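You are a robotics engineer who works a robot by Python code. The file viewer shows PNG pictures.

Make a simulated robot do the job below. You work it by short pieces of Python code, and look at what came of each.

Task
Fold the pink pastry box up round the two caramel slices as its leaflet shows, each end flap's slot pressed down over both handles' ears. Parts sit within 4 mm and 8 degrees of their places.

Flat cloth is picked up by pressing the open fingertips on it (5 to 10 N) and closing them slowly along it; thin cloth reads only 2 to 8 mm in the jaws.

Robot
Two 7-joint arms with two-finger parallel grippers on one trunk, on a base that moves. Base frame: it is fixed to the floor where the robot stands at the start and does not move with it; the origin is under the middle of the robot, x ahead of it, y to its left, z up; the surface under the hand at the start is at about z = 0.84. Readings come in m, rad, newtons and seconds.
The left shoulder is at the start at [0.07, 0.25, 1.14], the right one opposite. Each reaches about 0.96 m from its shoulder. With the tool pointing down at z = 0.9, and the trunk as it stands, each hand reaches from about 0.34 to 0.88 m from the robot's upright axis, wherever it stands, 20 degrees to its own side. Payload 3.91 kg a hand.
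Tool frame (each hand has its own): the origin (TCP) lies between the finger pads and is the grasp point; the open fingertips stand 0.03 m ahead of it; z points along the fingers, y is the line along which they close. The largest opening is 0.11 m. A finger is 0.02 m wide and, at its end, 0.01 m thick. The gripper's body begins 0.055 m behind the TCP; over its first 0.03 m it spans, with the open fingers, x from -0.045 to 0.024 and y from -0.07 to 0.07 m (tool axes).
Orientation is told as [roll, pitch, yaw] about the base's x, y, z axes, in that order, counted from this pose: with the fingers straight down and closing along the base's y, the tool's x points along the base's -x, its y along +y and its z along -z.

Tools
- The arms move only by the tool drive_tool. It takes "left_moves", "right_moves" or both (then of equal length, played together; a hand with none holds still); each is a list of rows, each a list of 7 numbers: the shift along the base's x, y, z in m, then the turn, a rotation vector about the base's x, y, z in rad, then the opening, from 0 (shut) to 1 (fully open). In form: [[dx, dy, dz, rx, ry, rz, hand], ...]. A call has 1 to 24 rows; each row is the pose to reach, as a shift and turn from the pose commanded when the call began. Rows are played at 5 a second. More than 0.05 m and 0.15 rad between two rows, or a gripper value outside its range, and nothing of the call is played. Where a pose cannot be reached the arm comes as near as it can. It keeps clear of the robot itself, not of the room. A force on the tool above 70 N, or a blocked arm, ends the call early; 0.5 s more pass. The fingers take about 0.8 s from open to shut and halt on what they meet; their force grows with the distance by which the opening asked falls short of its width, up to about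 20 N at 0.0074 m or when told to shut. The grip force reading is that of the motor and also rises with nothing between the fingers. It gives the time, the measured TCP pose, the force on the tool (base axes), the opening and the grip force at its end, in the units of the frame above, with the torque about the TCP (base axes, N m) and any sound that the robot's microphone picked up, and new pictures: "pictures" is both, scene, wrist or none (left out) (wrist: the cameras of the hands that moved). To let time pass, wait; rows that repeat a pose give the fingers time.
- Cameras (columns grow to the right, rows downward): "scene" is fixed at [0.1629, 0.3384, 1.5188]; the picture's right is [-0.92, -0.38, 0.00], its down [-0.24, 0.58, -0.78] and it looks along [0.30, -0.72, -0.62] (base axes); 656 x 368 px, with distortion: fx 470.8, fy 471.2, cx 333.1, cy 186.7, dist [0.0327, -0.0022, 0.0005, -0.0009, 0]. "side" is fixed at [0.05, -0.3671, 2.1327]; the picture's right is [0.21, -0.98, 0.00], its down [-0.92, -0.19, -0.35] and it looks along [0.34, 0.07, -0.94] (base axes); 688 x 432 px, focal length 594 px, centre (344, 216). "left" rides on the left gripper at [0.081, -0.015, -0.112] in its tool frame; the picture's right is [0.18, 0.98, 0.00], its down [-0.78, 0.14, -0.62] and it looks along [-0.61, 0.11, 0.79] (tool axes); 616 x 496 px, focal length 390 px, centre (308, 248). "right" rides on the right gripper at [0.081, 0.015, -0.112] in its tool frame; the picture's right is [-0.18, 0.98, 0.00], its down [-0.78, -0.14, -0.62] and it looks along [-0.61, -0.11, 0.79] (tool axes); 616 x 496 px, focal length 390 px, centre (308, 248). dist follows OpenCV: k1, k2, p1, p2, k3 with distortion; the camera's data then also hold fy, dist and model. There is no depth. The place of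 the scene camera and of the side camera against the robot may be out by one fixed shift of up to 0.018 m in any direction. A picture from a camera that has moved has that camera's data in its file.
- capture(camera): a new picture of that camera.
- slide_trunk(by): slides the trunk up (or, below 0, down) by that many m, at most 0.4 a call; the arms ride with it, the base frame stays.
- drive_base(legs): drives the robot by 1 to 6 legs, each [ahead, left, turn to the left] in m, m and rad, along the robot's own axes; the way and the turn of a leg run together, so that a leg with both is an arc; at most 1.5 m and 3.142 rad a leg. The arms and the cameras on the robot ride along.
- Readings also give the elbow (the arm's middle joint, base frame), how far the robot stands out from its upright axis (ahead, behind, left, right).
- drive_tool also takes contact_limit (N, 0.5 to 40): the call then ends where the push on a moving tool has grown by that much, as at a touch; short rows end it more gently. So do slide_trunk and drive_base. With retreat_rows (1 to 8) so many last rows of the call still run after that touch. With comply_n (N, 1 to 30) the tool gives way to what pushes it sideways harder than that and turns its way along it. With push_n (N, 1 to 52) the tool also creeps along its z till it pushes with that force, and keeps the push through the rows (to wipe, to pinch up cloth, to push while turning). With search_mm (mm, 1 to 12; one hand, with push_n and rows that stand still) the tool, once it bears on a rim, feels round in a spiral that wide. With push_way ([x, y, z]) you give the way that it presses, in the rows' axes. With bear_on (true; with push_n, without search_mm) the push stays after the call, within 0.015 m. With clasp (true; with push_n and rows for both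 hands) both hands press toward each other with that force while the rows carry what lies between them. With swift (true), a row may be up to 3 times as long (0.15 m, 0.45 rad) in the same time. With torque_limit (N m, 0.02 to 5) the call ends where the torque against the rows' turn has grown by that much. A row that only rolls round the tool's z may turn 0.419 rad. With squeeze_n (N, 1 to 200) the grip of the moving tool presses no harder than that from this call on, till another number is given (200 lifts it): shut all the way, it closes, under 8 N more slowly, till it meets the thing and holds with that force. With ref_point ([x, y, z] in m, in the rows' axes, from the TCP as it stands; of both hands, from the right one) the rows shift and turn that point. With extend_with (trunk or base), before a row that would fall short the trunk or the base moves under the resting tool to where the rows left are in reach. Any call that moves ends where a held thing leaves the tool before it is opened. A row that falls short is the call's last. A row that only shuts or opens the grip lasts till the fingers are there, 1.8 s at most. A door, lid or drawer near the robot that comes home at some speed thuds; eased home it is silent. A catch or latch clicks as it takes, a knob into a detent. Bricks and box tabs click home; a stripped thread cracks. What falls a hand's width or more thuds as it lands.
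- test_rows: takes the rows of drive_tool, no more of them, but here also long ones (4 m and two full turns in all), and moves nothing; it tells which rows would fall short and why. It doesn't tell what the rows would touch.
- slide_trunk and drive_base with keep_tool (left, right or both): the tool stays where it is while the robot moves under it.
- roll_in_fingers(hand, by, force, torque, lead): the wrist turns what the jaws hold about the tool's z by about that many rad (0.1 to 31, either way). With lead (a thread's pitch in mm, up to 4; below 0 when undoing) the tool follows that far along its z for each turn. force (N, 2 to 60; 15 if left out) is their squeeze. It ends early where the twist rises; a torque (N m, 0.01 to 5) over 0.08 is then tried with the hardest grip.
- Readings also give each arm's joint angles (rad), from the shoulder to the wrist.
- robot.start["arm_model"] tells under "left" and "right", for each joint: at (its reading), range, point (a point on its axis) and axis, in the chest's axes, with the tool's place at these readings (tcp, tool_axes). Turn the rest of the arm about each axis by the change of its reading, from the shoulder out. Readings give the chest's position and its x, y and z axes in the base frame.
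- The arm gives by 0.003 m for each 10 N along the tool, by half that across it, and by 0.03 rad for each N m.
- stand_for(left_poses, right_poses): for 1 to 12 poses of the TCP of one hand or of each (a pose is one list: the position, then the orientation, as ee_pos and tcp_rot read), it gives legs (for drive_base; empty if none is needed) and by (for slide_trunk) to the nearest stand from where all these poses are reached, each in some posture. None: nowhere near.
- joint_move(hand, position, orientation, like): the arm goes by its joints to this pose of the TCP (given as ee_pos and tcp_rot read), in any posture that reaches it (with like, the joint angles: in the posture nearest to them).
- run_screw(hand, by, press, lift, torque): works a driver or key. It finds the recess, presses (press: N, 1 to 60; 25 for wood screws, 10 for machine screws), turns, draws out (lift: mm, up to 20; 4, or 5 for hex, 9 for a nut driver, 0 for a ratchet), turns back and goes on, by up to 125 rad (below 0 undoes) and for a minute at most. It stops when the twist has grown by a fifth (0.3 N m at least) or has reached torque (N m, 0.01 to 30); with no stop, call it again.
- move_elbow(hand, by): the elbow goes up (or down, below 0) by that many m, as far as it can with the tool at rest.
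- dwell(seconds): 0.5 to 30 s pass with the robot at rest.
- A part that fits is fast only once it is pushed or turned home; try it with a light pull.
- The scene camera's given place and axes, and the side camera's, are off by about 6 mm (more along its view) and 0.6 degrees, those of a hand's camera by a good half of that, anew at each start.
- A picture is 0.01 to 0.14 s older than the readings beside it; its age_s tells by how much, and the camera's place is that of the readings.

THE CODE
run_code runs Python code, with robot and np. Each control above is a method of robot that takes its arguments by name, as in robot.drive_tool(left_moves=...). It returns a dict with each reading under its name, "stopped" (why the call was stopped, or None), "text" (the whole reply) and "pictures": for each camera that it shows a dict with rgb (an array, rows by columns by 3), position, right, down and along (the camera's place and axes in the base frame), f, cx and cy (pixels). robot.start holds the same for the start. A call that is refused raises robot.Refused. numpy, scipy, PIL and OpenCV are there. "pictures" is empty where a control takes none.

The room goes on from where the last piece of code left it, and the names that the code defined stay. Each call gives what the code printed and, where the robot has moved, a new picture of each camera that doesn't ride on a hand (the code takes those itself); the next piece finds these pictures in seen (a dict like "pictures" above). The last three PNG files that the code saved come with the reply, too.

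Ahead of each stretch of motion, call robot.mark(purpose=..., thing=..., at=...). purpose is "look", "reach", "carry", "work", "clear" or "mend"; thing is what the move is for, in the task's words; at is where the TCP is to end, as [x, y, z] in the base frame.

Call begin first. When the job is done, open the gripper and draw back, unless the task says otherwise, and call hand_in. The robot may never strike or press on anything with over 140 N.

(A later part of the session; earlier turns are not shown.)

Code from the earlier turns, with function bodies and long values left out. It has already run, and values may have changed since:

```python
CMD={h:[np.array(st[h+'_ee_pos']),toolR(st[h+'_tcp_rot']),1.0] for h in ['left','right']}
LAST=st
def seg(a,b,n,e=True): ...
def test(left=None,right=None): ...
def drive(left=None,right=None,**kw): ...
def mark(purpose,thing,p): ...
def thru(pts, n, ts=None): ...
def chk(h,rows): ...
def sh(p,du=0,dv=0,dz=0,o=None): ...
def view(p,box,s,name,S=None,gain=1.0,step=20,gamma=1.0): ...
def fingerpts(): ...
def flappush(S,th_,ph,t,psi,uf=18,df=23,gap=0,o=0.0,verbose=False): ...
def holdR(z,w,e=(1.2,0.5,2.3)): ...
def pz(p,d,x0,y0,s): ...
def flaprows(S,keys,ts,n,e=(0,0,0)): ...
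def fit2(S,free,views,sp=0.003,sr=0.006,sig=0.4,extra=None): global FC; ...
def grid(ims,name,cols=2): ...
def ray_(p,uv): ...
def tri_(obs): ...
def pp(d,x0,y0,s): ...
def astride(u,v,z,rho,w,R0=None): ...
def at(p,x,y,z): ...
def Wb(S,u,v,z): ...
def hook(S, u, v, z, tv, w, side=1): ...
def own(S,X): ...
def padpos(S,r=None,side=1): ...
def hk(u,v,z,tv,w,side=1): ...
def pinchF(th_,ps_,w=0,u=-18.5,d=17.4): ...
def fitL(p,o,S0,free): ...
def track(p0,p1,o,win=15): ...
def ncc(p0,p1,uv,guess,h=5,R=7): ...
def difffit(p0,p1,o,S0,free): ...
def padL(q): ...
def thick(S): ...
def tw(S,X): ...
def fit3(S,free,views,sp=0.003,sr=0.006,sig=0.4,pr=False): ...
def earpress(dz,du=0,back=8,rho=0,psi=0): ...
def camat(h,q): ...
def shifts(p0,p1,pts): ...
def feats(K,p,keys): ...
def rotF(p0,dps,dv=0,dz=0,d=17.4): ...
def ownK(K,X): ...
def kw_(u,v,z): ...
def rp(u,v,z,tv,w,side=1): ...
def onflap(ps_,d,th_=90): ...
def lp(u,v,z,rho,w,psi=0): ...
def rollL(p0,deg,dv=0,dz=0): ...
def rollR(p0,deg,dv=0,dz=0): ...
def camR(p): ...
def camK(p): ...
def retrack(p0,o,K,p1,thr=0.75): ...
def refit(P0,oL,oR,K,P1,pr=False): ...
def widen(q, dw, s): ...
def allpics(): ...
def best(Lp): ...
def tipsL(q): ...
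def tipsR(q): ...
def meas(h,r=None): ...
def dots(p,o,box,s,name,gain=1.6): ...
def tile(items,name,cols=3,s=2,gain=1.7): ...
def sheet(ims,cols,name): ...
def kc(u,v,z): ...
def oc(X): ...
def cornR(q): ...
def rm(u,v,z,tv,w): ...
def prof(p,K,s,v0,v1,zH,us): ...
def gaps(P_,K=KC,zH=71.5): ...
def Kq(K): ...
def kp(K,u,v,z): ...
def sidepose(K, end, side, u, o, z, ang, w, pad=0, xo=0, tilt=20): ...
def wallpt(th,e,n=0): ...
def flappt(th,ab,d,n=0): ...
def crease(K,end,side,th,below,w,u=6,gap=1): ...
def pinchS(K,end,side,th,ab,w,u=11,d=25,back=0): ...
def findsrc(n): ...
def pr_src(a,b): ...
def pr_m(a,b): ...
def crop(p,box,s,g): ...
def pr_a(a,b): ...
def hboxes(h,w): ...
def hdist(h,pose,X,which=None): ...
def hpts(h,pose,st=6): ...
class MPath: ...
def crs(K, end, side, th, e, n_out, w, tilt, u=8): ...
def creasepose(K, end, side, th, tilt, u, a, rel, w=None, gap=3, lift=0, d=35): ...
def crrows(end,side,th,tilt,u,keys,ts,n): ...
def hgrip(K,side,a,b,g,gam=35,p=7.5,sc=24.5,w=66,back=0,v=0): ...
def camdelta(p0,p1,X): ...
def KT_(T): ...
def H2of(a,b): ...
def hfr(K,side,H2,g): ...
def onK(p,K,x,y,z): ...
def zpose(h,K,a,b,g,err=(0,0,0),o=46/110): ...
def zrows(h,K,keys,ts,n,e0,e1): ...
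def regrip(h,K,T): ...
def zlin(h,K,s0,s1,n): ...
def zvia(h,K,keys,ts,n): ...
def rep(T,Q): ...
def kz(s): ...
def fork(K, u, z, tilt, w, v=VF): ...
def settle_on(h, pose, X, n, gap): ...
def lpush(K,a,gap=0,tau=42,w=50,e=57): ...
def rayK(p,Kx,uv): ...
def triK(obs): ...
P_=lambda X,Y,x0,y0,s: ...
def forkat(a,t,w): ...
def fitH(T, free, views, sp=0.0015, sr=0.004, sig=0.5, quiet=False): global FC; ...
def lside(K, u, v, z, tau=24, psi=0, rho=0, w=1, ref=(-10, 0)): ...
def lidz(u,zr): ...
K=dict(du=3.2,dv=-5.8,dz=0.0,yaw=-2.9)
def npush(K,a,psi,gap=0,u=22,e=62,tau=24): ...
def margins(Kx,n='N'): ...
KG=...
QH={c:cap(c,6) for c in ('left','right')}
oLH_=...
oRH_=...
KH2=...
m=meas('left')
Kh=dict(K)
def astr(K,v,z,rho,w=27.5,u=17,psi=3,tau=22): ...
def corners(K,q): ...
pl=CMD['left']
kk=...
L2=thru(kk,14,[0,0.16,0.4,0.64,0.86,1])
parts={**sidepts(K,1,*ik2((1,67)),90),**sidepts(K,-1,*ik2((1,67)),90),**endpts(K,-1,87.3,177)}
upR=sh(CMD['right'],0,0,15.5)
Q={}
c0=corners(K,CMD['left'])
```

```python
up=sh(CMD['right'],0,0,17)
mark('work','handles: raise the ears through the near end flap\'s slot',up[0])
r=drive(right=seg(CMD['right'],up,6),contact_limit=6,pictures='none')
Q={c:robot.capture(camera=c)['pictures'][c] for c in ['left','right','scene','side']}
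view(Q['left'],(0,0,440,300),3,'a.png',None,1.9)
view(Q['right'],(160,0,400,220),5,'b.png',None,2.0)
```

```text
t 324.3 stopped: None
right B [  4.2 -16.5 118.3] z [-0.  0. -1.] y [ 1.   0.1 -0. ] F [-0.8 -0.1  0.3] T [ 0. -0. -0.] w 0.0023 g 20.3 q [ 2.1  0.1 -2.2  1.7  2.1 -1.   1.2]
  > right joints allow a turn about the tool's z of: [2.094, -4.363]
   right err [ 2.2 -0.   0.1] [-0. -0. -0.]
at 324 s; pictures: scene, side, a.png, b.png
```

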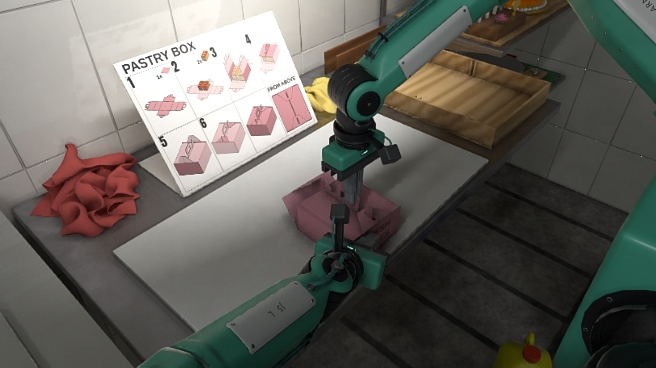

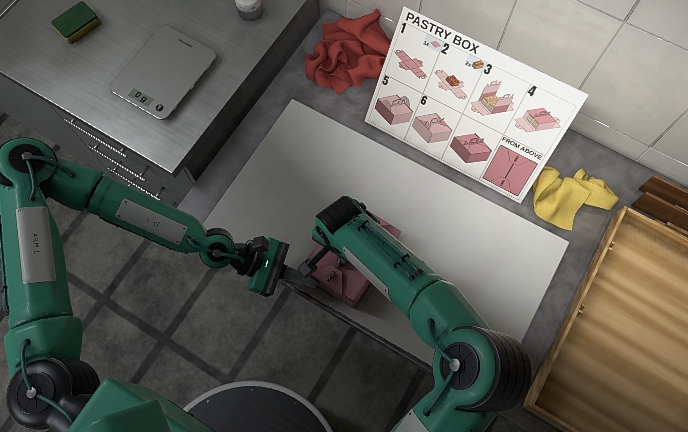

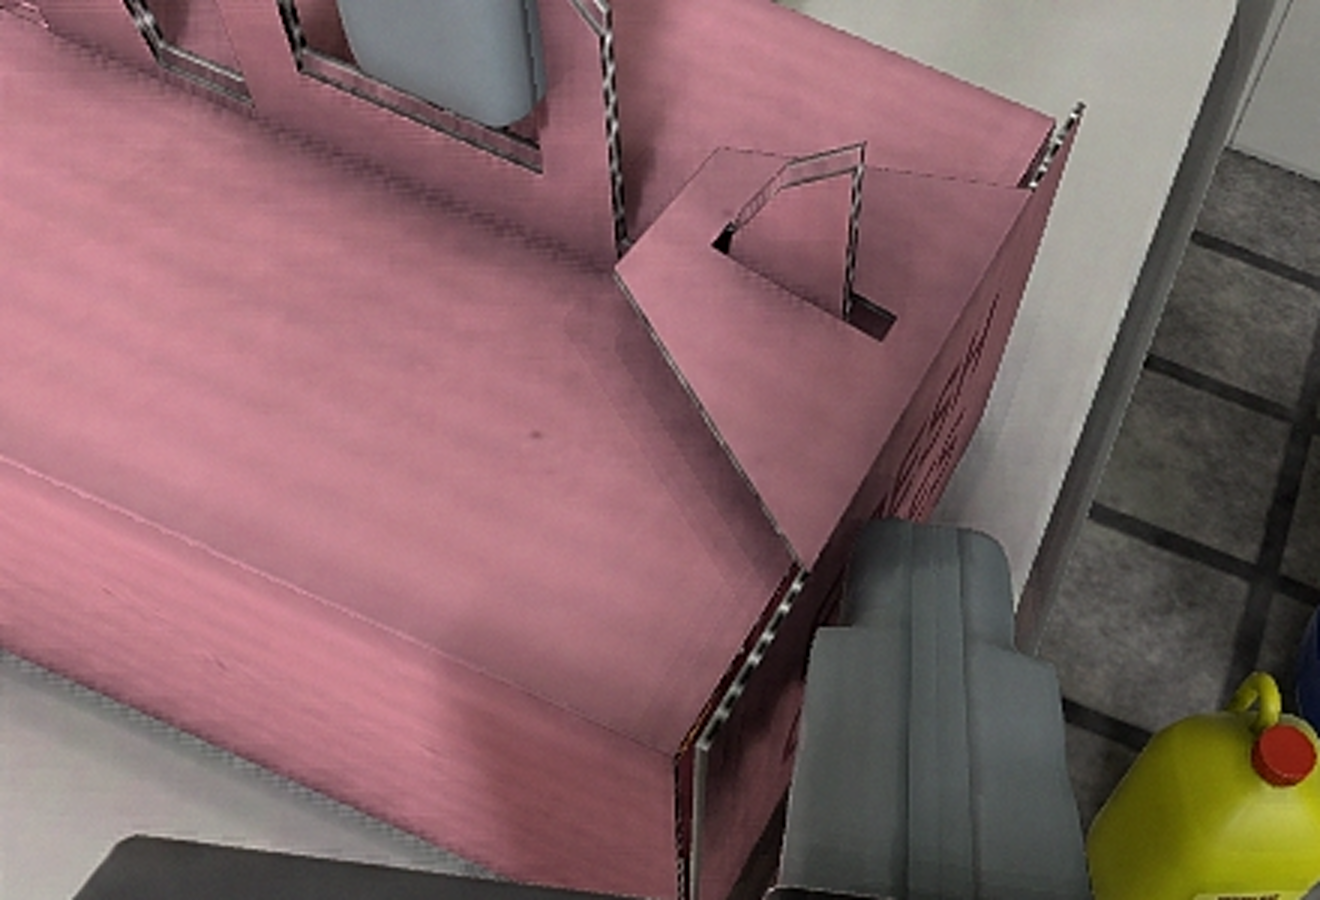

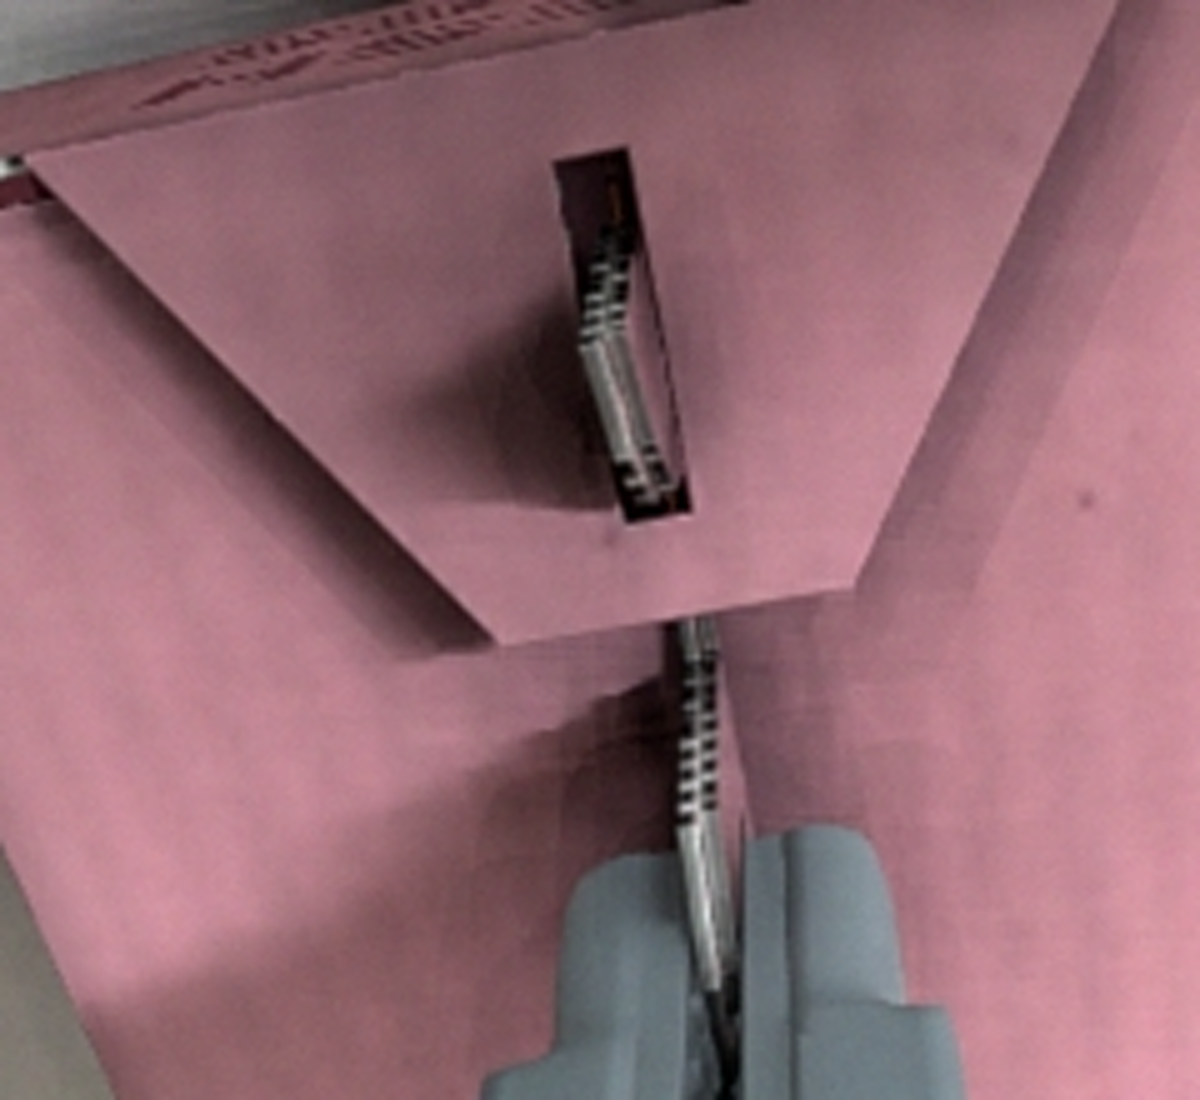

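```python
mark('work','near end flap: press it down over the ears',L2[-1][0])
r=drive(left=L2[:6],pictures='none')
Q={c:robot.capture(camera=c)['pictures'][c] for c in ['left','right','scene','side']}
print(corners(K,meas('left')))
view(Q['left'],(0,0,440,330),3,'a.png',None,1.9)
view(Q['right'],(160,0,400,220),5,'b.png',None,2.0)
```

```text
t 326.0 stopped: None
left B [  53.3 -103.8   95.8] z [-0.9  0.1 -0.4] y [-0.  -1.  -0.2] F [-0.  -0.1 -0.3] T [-0.  0.  0.] w 0.0195 g 0.1 q [ 1.6  0.9 -1.9  2.2 -0.8  0.2 -1.3]
  > left joints allow a turn about the tool's z of: [2.094, -6.109]
   left err [ 1.1 -1.6 -2.1] [ 0. -0. -0.]
[array([ 22.2, -84.6,  78.7]), array([  21. , -103.5,   74.1])]
at 326 s; pictures: scene, side, a.png, b.png
```

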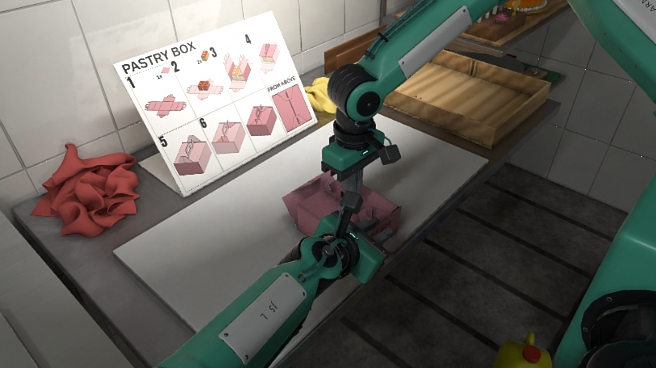

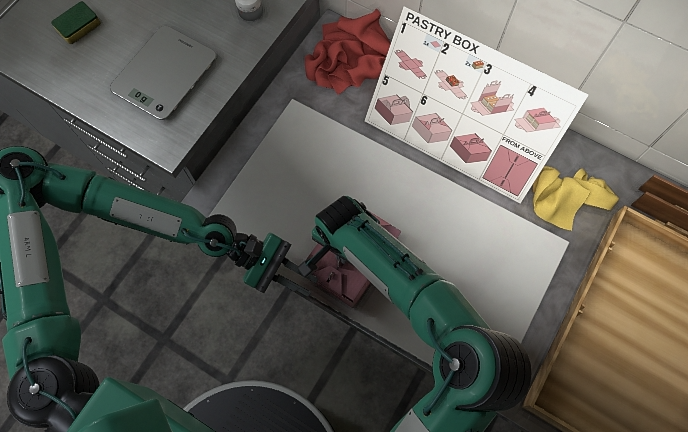

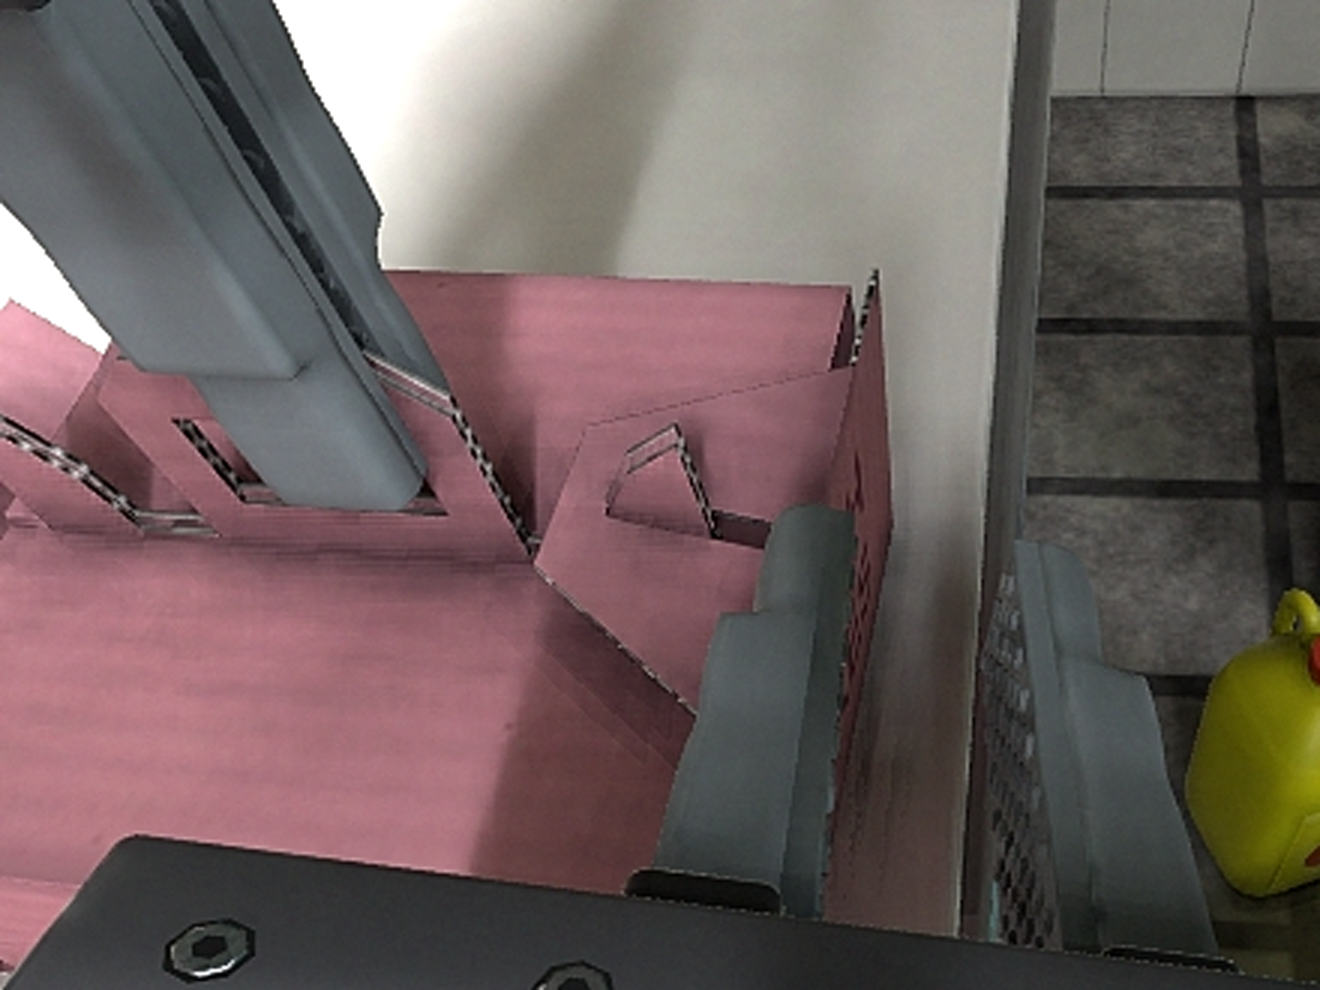

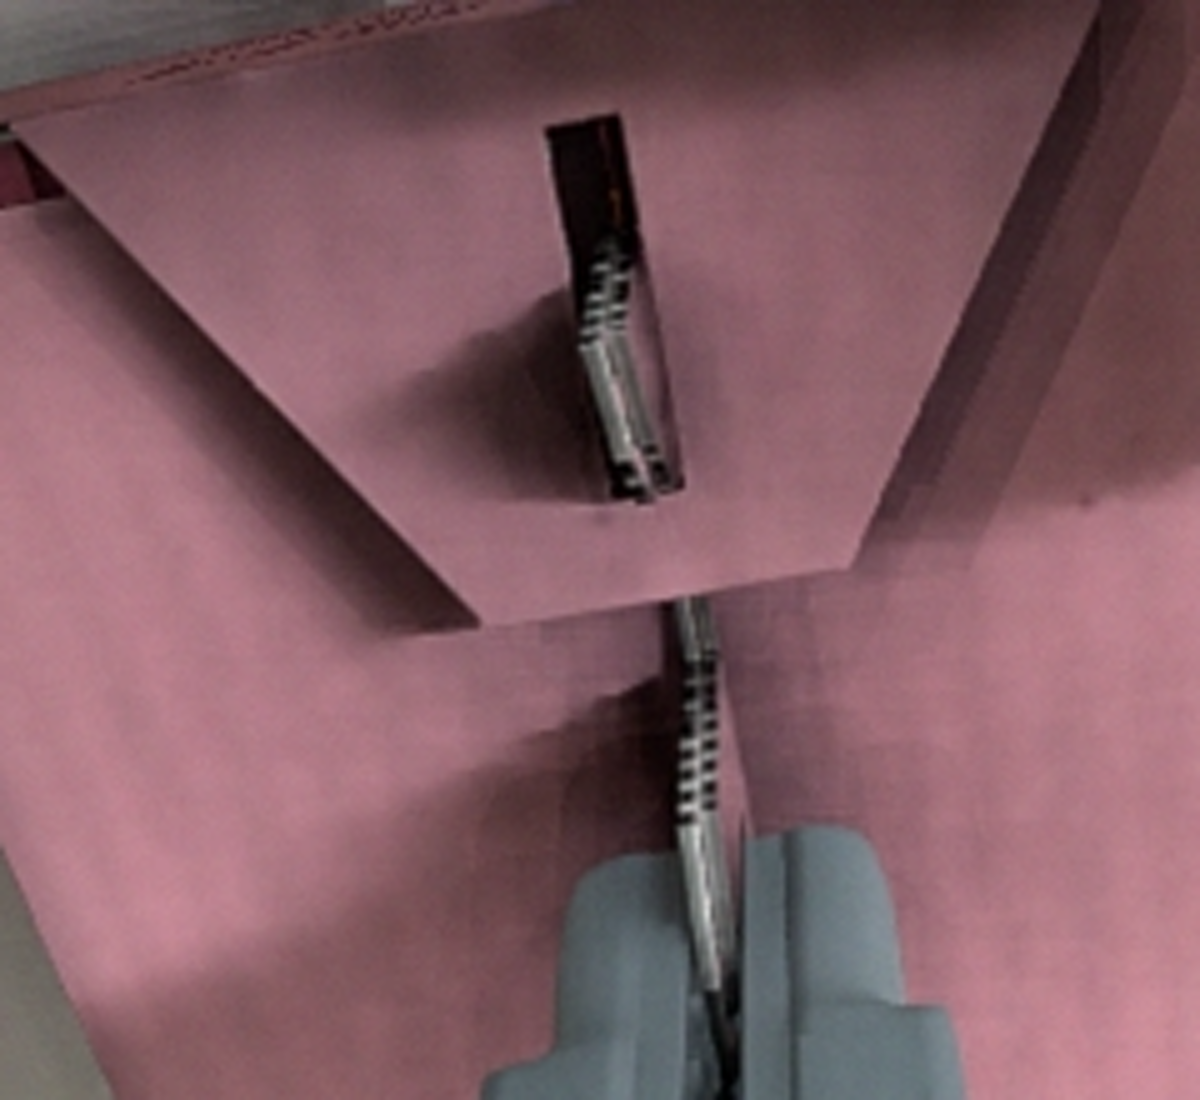

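```python
A1=astr(K,-45.0,74.0,10)
rows=[sh(q,0,0,1.2) for q in L2[6:12]]+[sh(L2[12],0,0.3,0.6),sh(L2[13],0,0.5,0.2),A1]
print([hh(q,CMD['right']) for q in rows])
mark('work','near end flap: press it down over the ears',A1[0])
r=drive(left=rows,contact_limit=5,pictures='none')
Q={c:robot.capture(camera=c)['pictures'][c] for c in ['left','right','scene','side']}
print(corners(K,meas('left')))
view(Q['left'],(0,0,440,330),3,'a.png',None,1.9)
view(Q['right'],(160,0,400,220),5,'b.png',None,2.0)
```

```text
[23.0, 20.1, 17.9, 19.1, 20.4, 19.7, 17.8, 16.8, 16.4]
t 328.5 stopped: None
left B [ 47.5 -67.1  90.6] z [-0.9 -0.  -0.4] y [ 0.1 -1.  -0.2] F [-0.  -0.1  0.8] T [ 0. -0.  0.] w 0.0277 g 0.3 q [ 1.4  0.9 -1.7  2.  -0.7  0.4 -1.4]
  > left joints allow a turn about the tool's z of: [1.92, -5.76]
   left err [ 0.1 -1.9 -0.8] [-0. -0. -0.]
[array([ 16.6, -46.9,  73.6]), array([ 17. , -74.2,  69.1])]
at 329 s; pictures: scene, side, a.png, b.png
```

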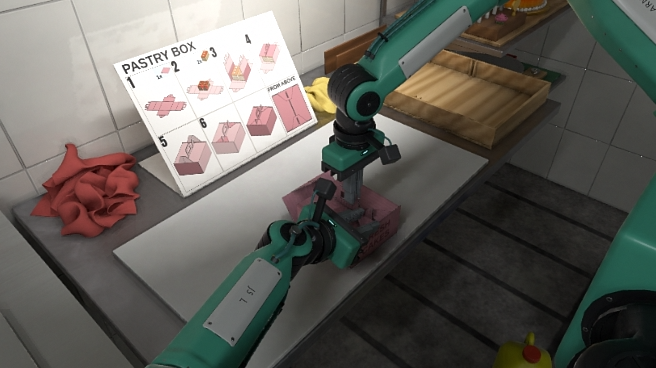

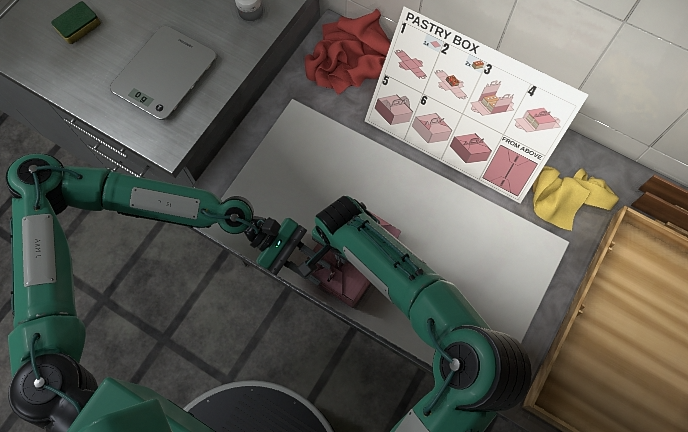

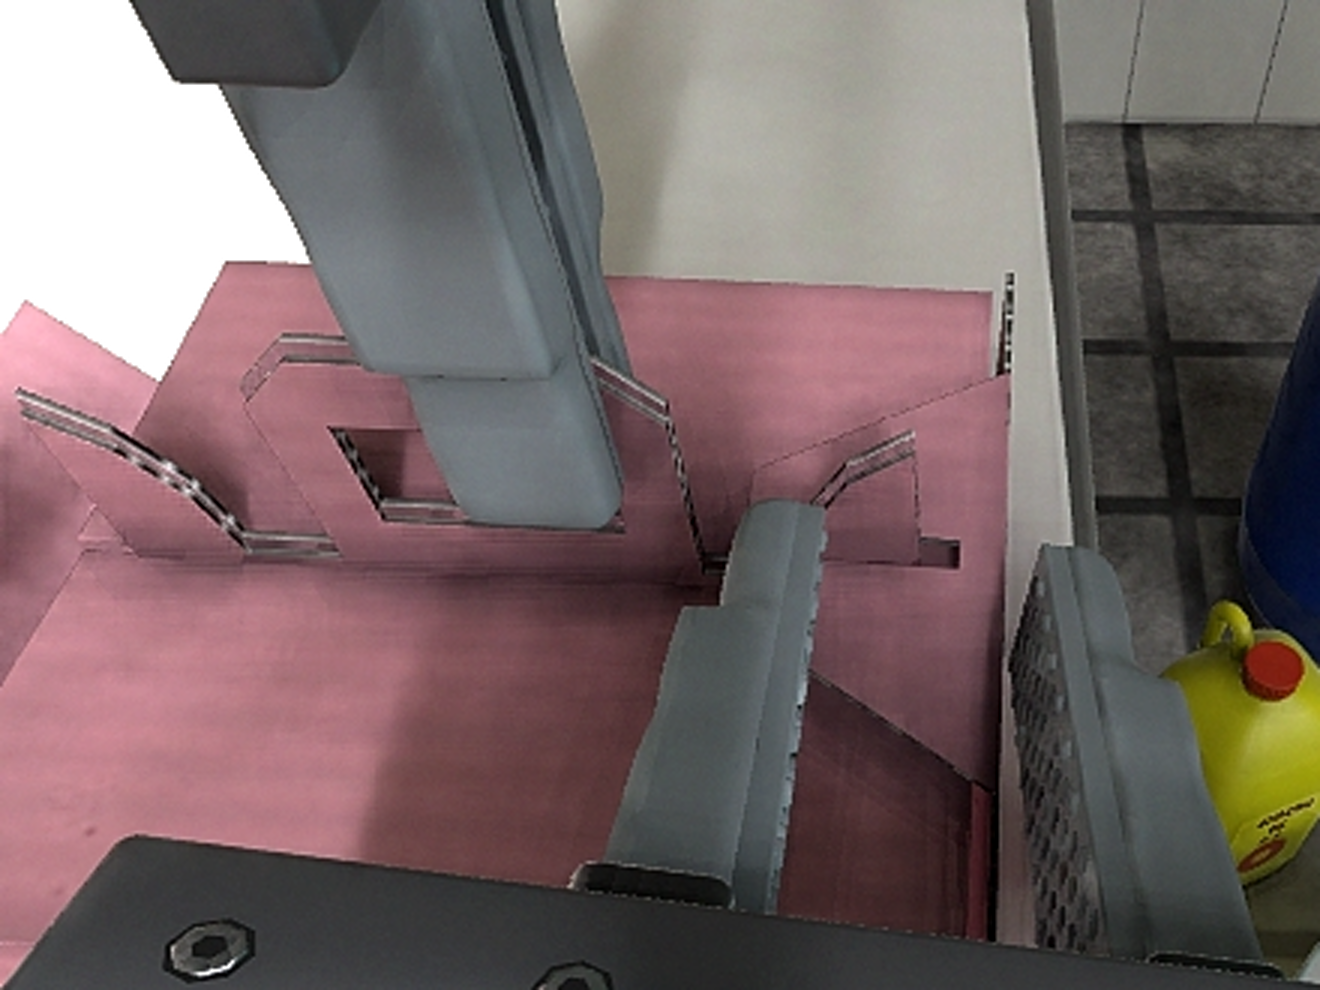

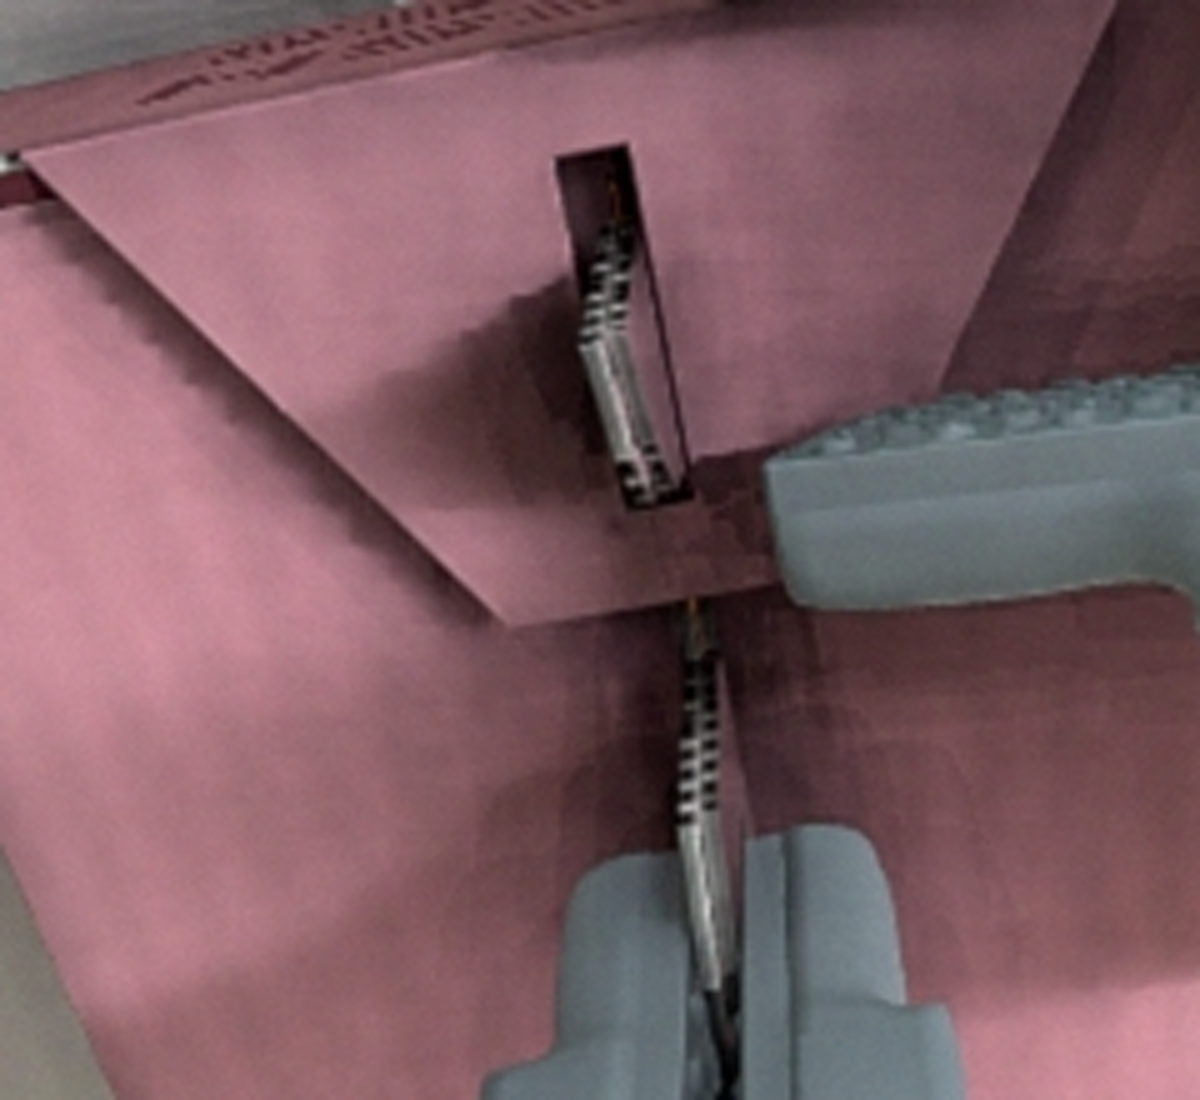

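```python
names=set()
last=[]
for k,v in list(globals().items()):
    if isinstance(v,dict) and v and all(isinstance(kk,tuple) for kk in v):
        last.append(k)
        for kk in v: names.add((kk[0],len(kk)))
print(last[-12:]); print(sorted(names))
for k in last[-3:]: print(k,globals()[k])
f=fit3; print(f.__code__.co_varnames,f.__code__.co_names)
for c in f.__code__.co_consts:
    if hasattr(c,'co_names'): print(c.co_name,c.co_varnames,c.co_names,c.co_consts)
fs=[k for k,v in globals().items() if callable(v) and hasattr(v,'__code__') and v.__code__.co_filename=='<string>']
print(fs)
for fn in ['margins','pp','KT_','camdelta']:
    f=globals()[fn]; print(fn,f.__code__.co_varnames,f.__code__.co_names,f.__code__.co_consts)
```

```text
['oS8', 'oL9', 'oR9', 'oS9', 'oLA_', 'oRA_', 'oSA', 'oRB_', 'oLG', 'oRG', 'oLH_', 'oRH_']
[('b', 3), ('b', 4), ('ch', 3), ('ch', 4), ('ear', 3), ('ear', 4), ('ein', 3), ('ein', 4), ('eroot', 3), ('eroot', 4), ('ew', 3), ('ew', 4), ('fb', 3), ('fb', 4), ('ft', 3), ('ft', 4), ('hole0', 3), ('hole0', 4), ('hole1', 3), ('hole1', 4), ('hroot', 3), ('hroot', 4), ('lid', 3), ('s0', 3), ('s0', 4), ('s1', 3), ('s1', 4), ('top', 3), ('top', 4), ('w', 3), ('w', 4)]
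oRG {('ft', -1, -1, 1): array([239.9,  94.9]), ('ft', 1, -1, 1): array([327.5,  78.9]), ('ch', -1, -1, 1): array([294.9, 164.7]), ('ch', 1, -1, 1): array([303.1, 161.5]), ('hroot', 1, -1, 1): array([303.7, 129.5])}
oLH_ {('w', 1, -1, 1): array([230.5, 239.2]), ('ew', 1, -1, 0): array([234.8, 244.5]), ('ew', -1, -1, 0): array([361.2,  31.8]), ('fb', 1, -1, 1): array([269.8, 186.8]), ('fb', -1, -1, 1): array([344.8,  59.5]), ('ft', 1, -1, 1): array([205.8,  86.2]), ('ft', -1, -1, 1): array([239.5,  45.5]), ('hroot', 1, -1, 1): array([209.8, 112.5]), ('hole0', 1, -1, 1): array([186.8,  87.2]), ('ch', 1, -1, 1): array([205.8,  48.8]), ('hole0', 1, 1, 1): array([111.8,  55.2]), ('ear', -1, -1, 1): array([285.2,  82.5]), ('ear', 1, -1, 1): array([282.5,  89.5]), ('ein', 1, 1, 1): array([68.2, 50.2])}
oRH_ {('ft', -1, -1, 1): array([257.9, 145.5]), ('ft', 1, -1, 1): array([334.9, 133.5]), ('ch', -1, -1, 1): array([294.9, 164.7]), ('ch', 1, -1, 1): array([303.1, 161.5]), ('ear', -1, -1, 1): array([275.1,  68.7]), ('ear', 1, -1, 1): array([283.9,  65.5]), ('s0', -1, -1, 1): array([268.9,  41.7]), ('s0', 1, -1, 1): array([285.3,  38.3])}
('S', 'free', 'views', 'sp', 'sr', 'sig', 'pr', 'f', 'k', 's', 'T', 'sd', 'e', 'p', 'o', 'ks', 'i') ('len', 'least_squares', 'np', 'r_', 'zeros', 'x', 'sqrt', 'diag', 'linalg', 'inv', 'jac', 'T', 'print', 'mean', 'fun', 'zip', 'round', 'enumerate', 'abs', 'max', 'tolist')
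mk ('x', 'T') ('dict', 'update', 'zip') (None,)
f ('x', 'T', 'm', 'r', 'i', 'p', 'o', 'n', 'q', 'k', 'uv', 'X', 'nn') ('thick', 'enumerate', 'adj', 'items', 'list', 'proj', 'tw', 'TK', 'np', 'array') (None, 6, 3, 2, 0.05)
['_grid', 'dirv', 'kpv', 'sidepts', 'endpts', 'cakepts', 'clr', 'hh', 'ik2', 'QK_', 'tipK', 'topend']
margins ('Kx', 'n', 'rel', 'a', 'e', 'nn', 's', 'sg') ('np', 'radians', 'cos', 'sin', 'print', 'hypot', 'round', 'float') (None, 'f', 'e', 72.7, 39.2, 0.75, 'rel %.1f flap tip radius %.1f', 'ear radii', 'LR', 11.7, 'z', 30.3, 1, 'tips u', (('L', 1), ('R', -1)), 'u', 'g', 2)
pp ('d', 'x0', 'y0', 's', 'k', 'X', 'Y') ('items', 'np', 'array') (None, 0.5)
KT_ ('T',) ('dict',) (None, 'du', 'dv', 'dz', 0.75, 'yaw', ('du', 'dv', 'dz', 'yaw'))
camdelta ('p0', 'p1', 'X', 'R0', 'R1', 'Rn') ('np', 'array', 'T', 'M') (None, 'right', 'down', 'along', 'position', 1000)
at 329 s; pictures: none, as the robot has not moved
```

```python
RV=CMD['right'][1].copy()
def tipown(p): return ownK(K,p[0]+p[1][:,2]*0.03)
print(tipown(CMD['right']),tipown(meas('right')))
t0=tipown(CMD['right'])
def rt(u,v,z,w): return tipK(K,u,v,z,RV,w)
rows=[rt(t0[0],t0[1],t0[2],8),rt(t0[0],t0[1]+0.5,t0[2]+0.5,16),rt(t0[0],t0[1]+4,t0[2]+2,24),rt(t0[0],t0[1]+12,t0[2]+5,30),rt(t0[0],t0[1]+24,t0[2]+8,30)]
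print([hh(CMD['left'],q) for q in rows])
goal=rt(t0[0],133,47,30)
mark('reach','far end wall',goal[0])
r=drive(right=rows,pictures='none')
Q={c:robot.capture(camera=c)['pictures'][c] for c in ['left','right','scene','side']}
view(Q['left'],(0,0,440,330),3,'a.png',None,1.9)
view(Q['right'],(140,0,460,320),4,'b.png',None,2.0)
```

```text
[ -1.7 -10.6  89. ] [  0.7 -10.3  88.7]
[16.0, 15.3, 17.7, 23.5, 29.5]
t 330.4 stopped: None
right B [  2.8   8.7 123.4] z [-0.  0. -1.] y [ 1.  0. -0.] F [-0.  -0.4 -0.5] T [ 0. -0. -0.] w 0.03 g 0.1 q [ 2.1  0.1 -2.2  1.6  2.2 -1.1  1.2]
  > right joints allow a turn about the tool's z of: [2.094, -4.363]
   right err [ 2.1  1.2 -2.8] [-0. -0.  0.]
at 330 s; pictures: scene, side, a.png, b.png
```

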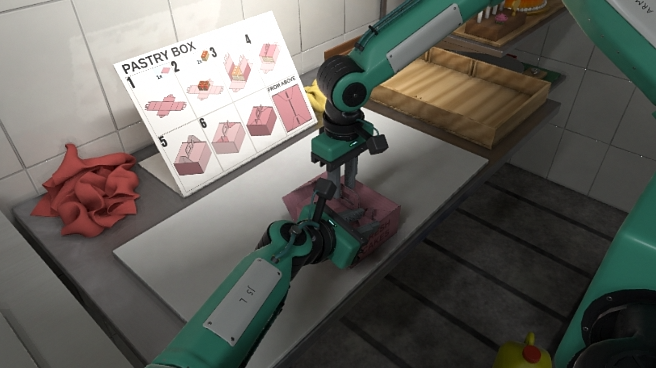

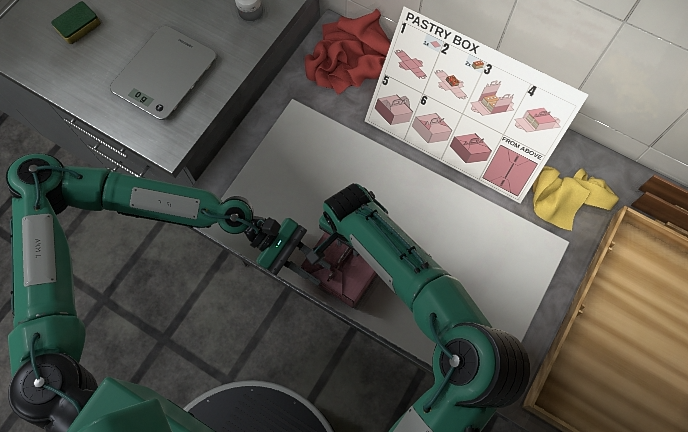

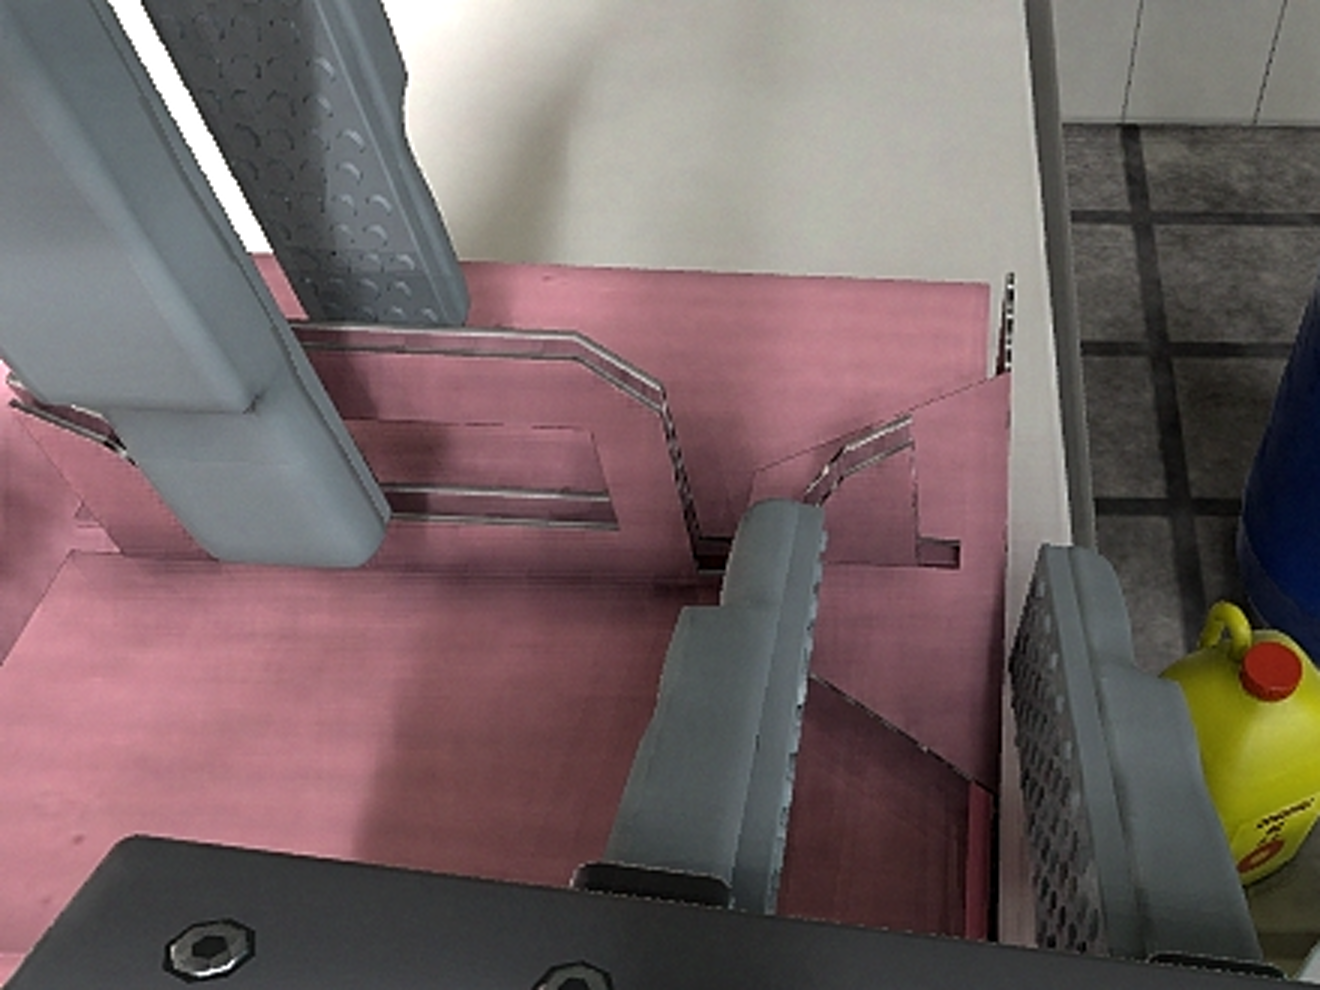

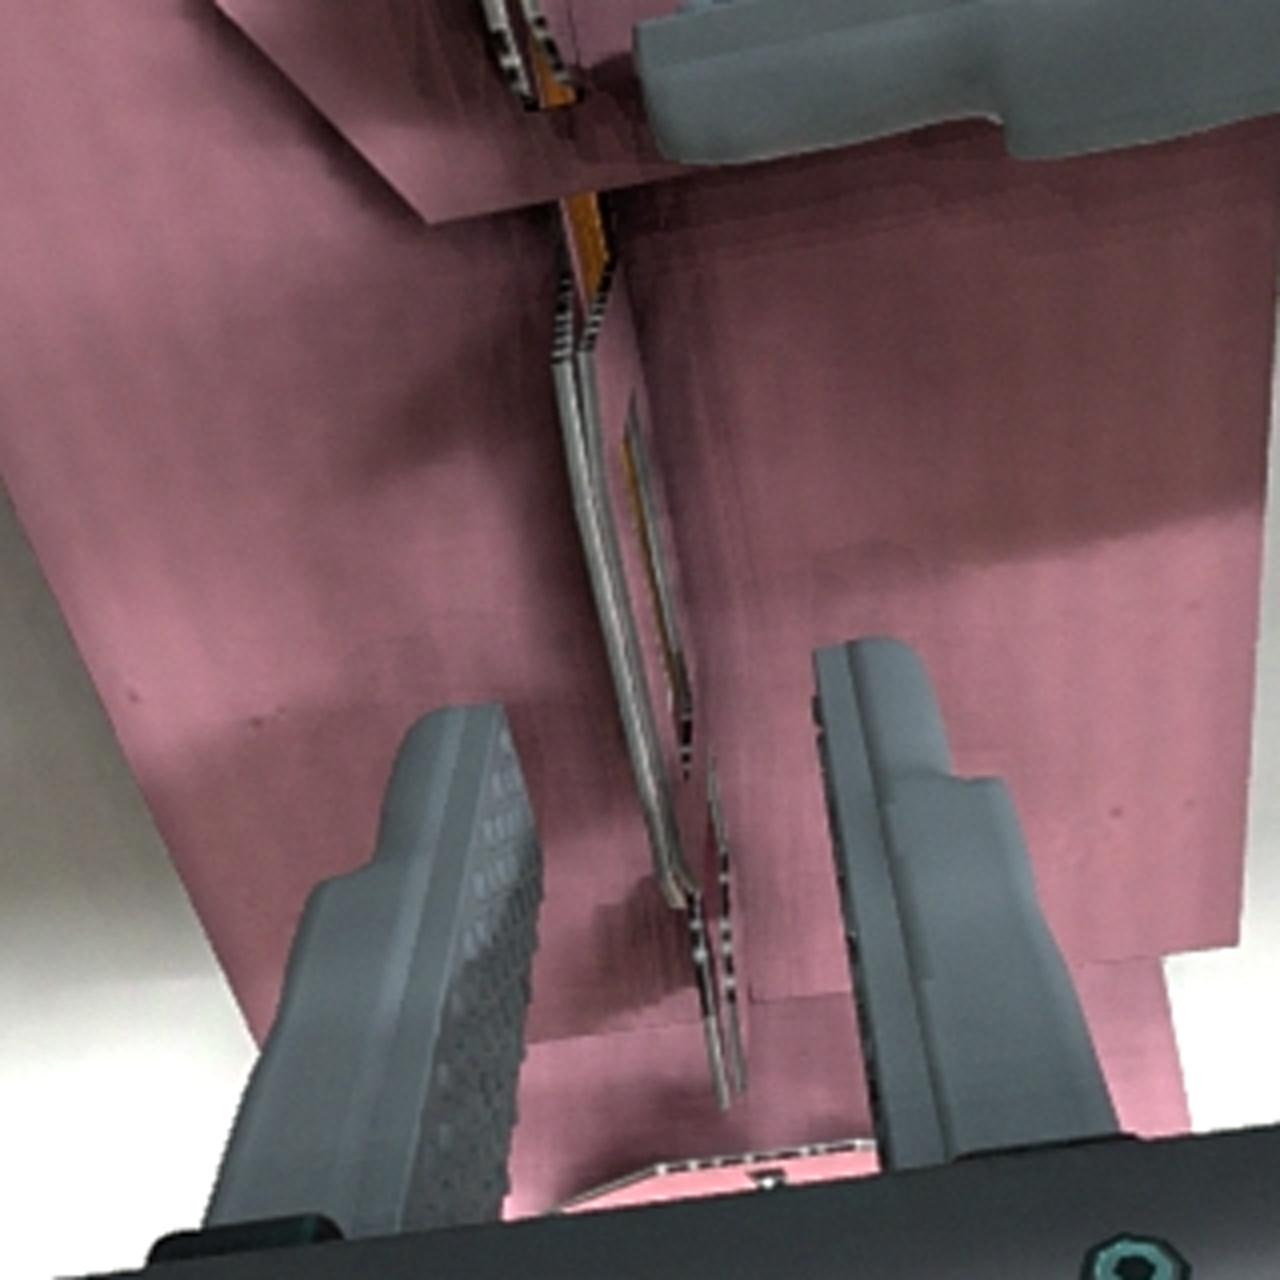

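```python
def fpush(a,w=30,u=-1.7,dv=-0.5,dz=0,drop=9):
    a=np.radians(a)
    return rt(u,72+72.7*np.cos(a)+0.8+10+dv,72.7*np.sin(a)-drop+dz,w)
pts=[CMD['right'],rt(-1.7,60,99,30),rt(-1.7,98,96,30),rt(-1.7,123,81,30),rt(-1.7,134,62,30),rt(-1.7,133,50,30)]
rows=thru(pts,10)
rows2=[fpush(a) for a in (52,55,58,61,63,64)]
test(right=rows+rows2)
for q in rows+rows2: print(tipown(q),hh(CMD['left'],q))
```

```text
[-1.7 37.8 98.6] 40.0
[-1.7 60.  99. ] 53.3
[-1.7 80.5 98.1] 62.7
[-1.7 98.  96. ] 71.5
[ -1.7 112.4  90. ] 80.9
[ -1.7 123.   81. ] 80.4
[ -1.7 130.4  71.2] 75.6
[ -1.7 134.   62. ] 71.0
[ -1.7 133.9  55.2] 67.2
[ -1.7 133.   50. ] 64.2
[ -1.7 127.1  48.3] 61.0
[ -1.7 124.   50.6] 61.0
[ -1.7 120.8  52.7] 61.1
[ -1.7 117.5  54.6] 61.4
[ -1.7 115.3  55.8] 61.6
[ -1.7 114.2  56.3] 61.8
at 330 s; pictures: scene, side
```

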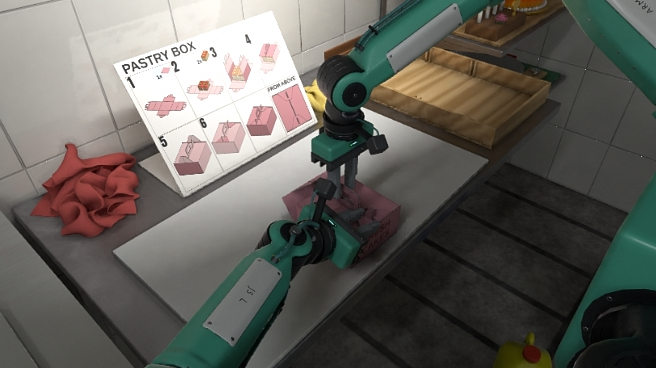

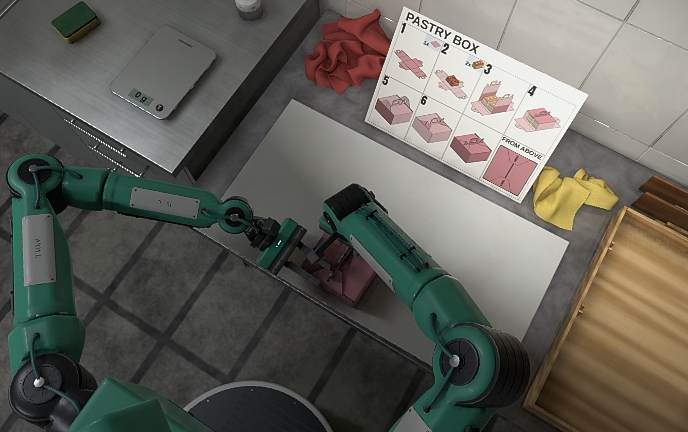

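```python
tt=test(right=rows+rows2); print(tt if not isinstance(tt,dict) else tt['text'])
mark('reach','far end wall',rows[-1][0])
r=drive(right=rows,pictures='none')
print(tipown(meas('right')))
if not r['stopped']:
    mark('work','far end wall: fold it up',rows2[-1][0])
    r=drive(right=rows2,contact_limit=4,pictures='none')
print(tipown(meas('right')))
Q={c:robot.capture(camera=c)['pictures'][c] for c in ['left','right','scene','side']}
view(Q['left'],(0,0,440,330),3,'a.png',None,1.9)
view(Q['right'],(140,0,460,320),4,'b.png',None,2.0)
```

```text
every row is in reach
t 332.9 stopped: None
right B [ -2.9 125.   79.8] z [-0.  0. -1.] y [ 1.   0.1 -0. ] F [ 0.3  1.  -0.2] T [-0. -0.  0.] w 0.03 g 0.1 q [ 1.9  0.1 -2.2  1.2  2.1 -1.2  0.9]
  > right joints allow a turn about the tool's z of: [2.269, -4.014]
   right err [ 2.3 -1.9  0.5] [-0. -0. -0.]
[  0.5 131.2  50.5]
t 334.5 stopped: None
right B [ -2.6 106.6  85.1] z [-0.  0. -1.] y [ 1.   0.1 -0. ] F [-0.8 -0.6 -0.3] T [-0. -0. -0.] w 0.03 g 0.1 q [ 1.9  0.1 -2.2  1.2  2.1 -1.2  1. ]
  > right joints allow a turn about the tool's z of: [2.094, -4.014]
   right err [ 1.7 -1.6 -0.5] [-0. -0. -0.]
[ -0.2 112.8  55.8]
at 335 s; pictures: scene, side, a.png, b.png
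```

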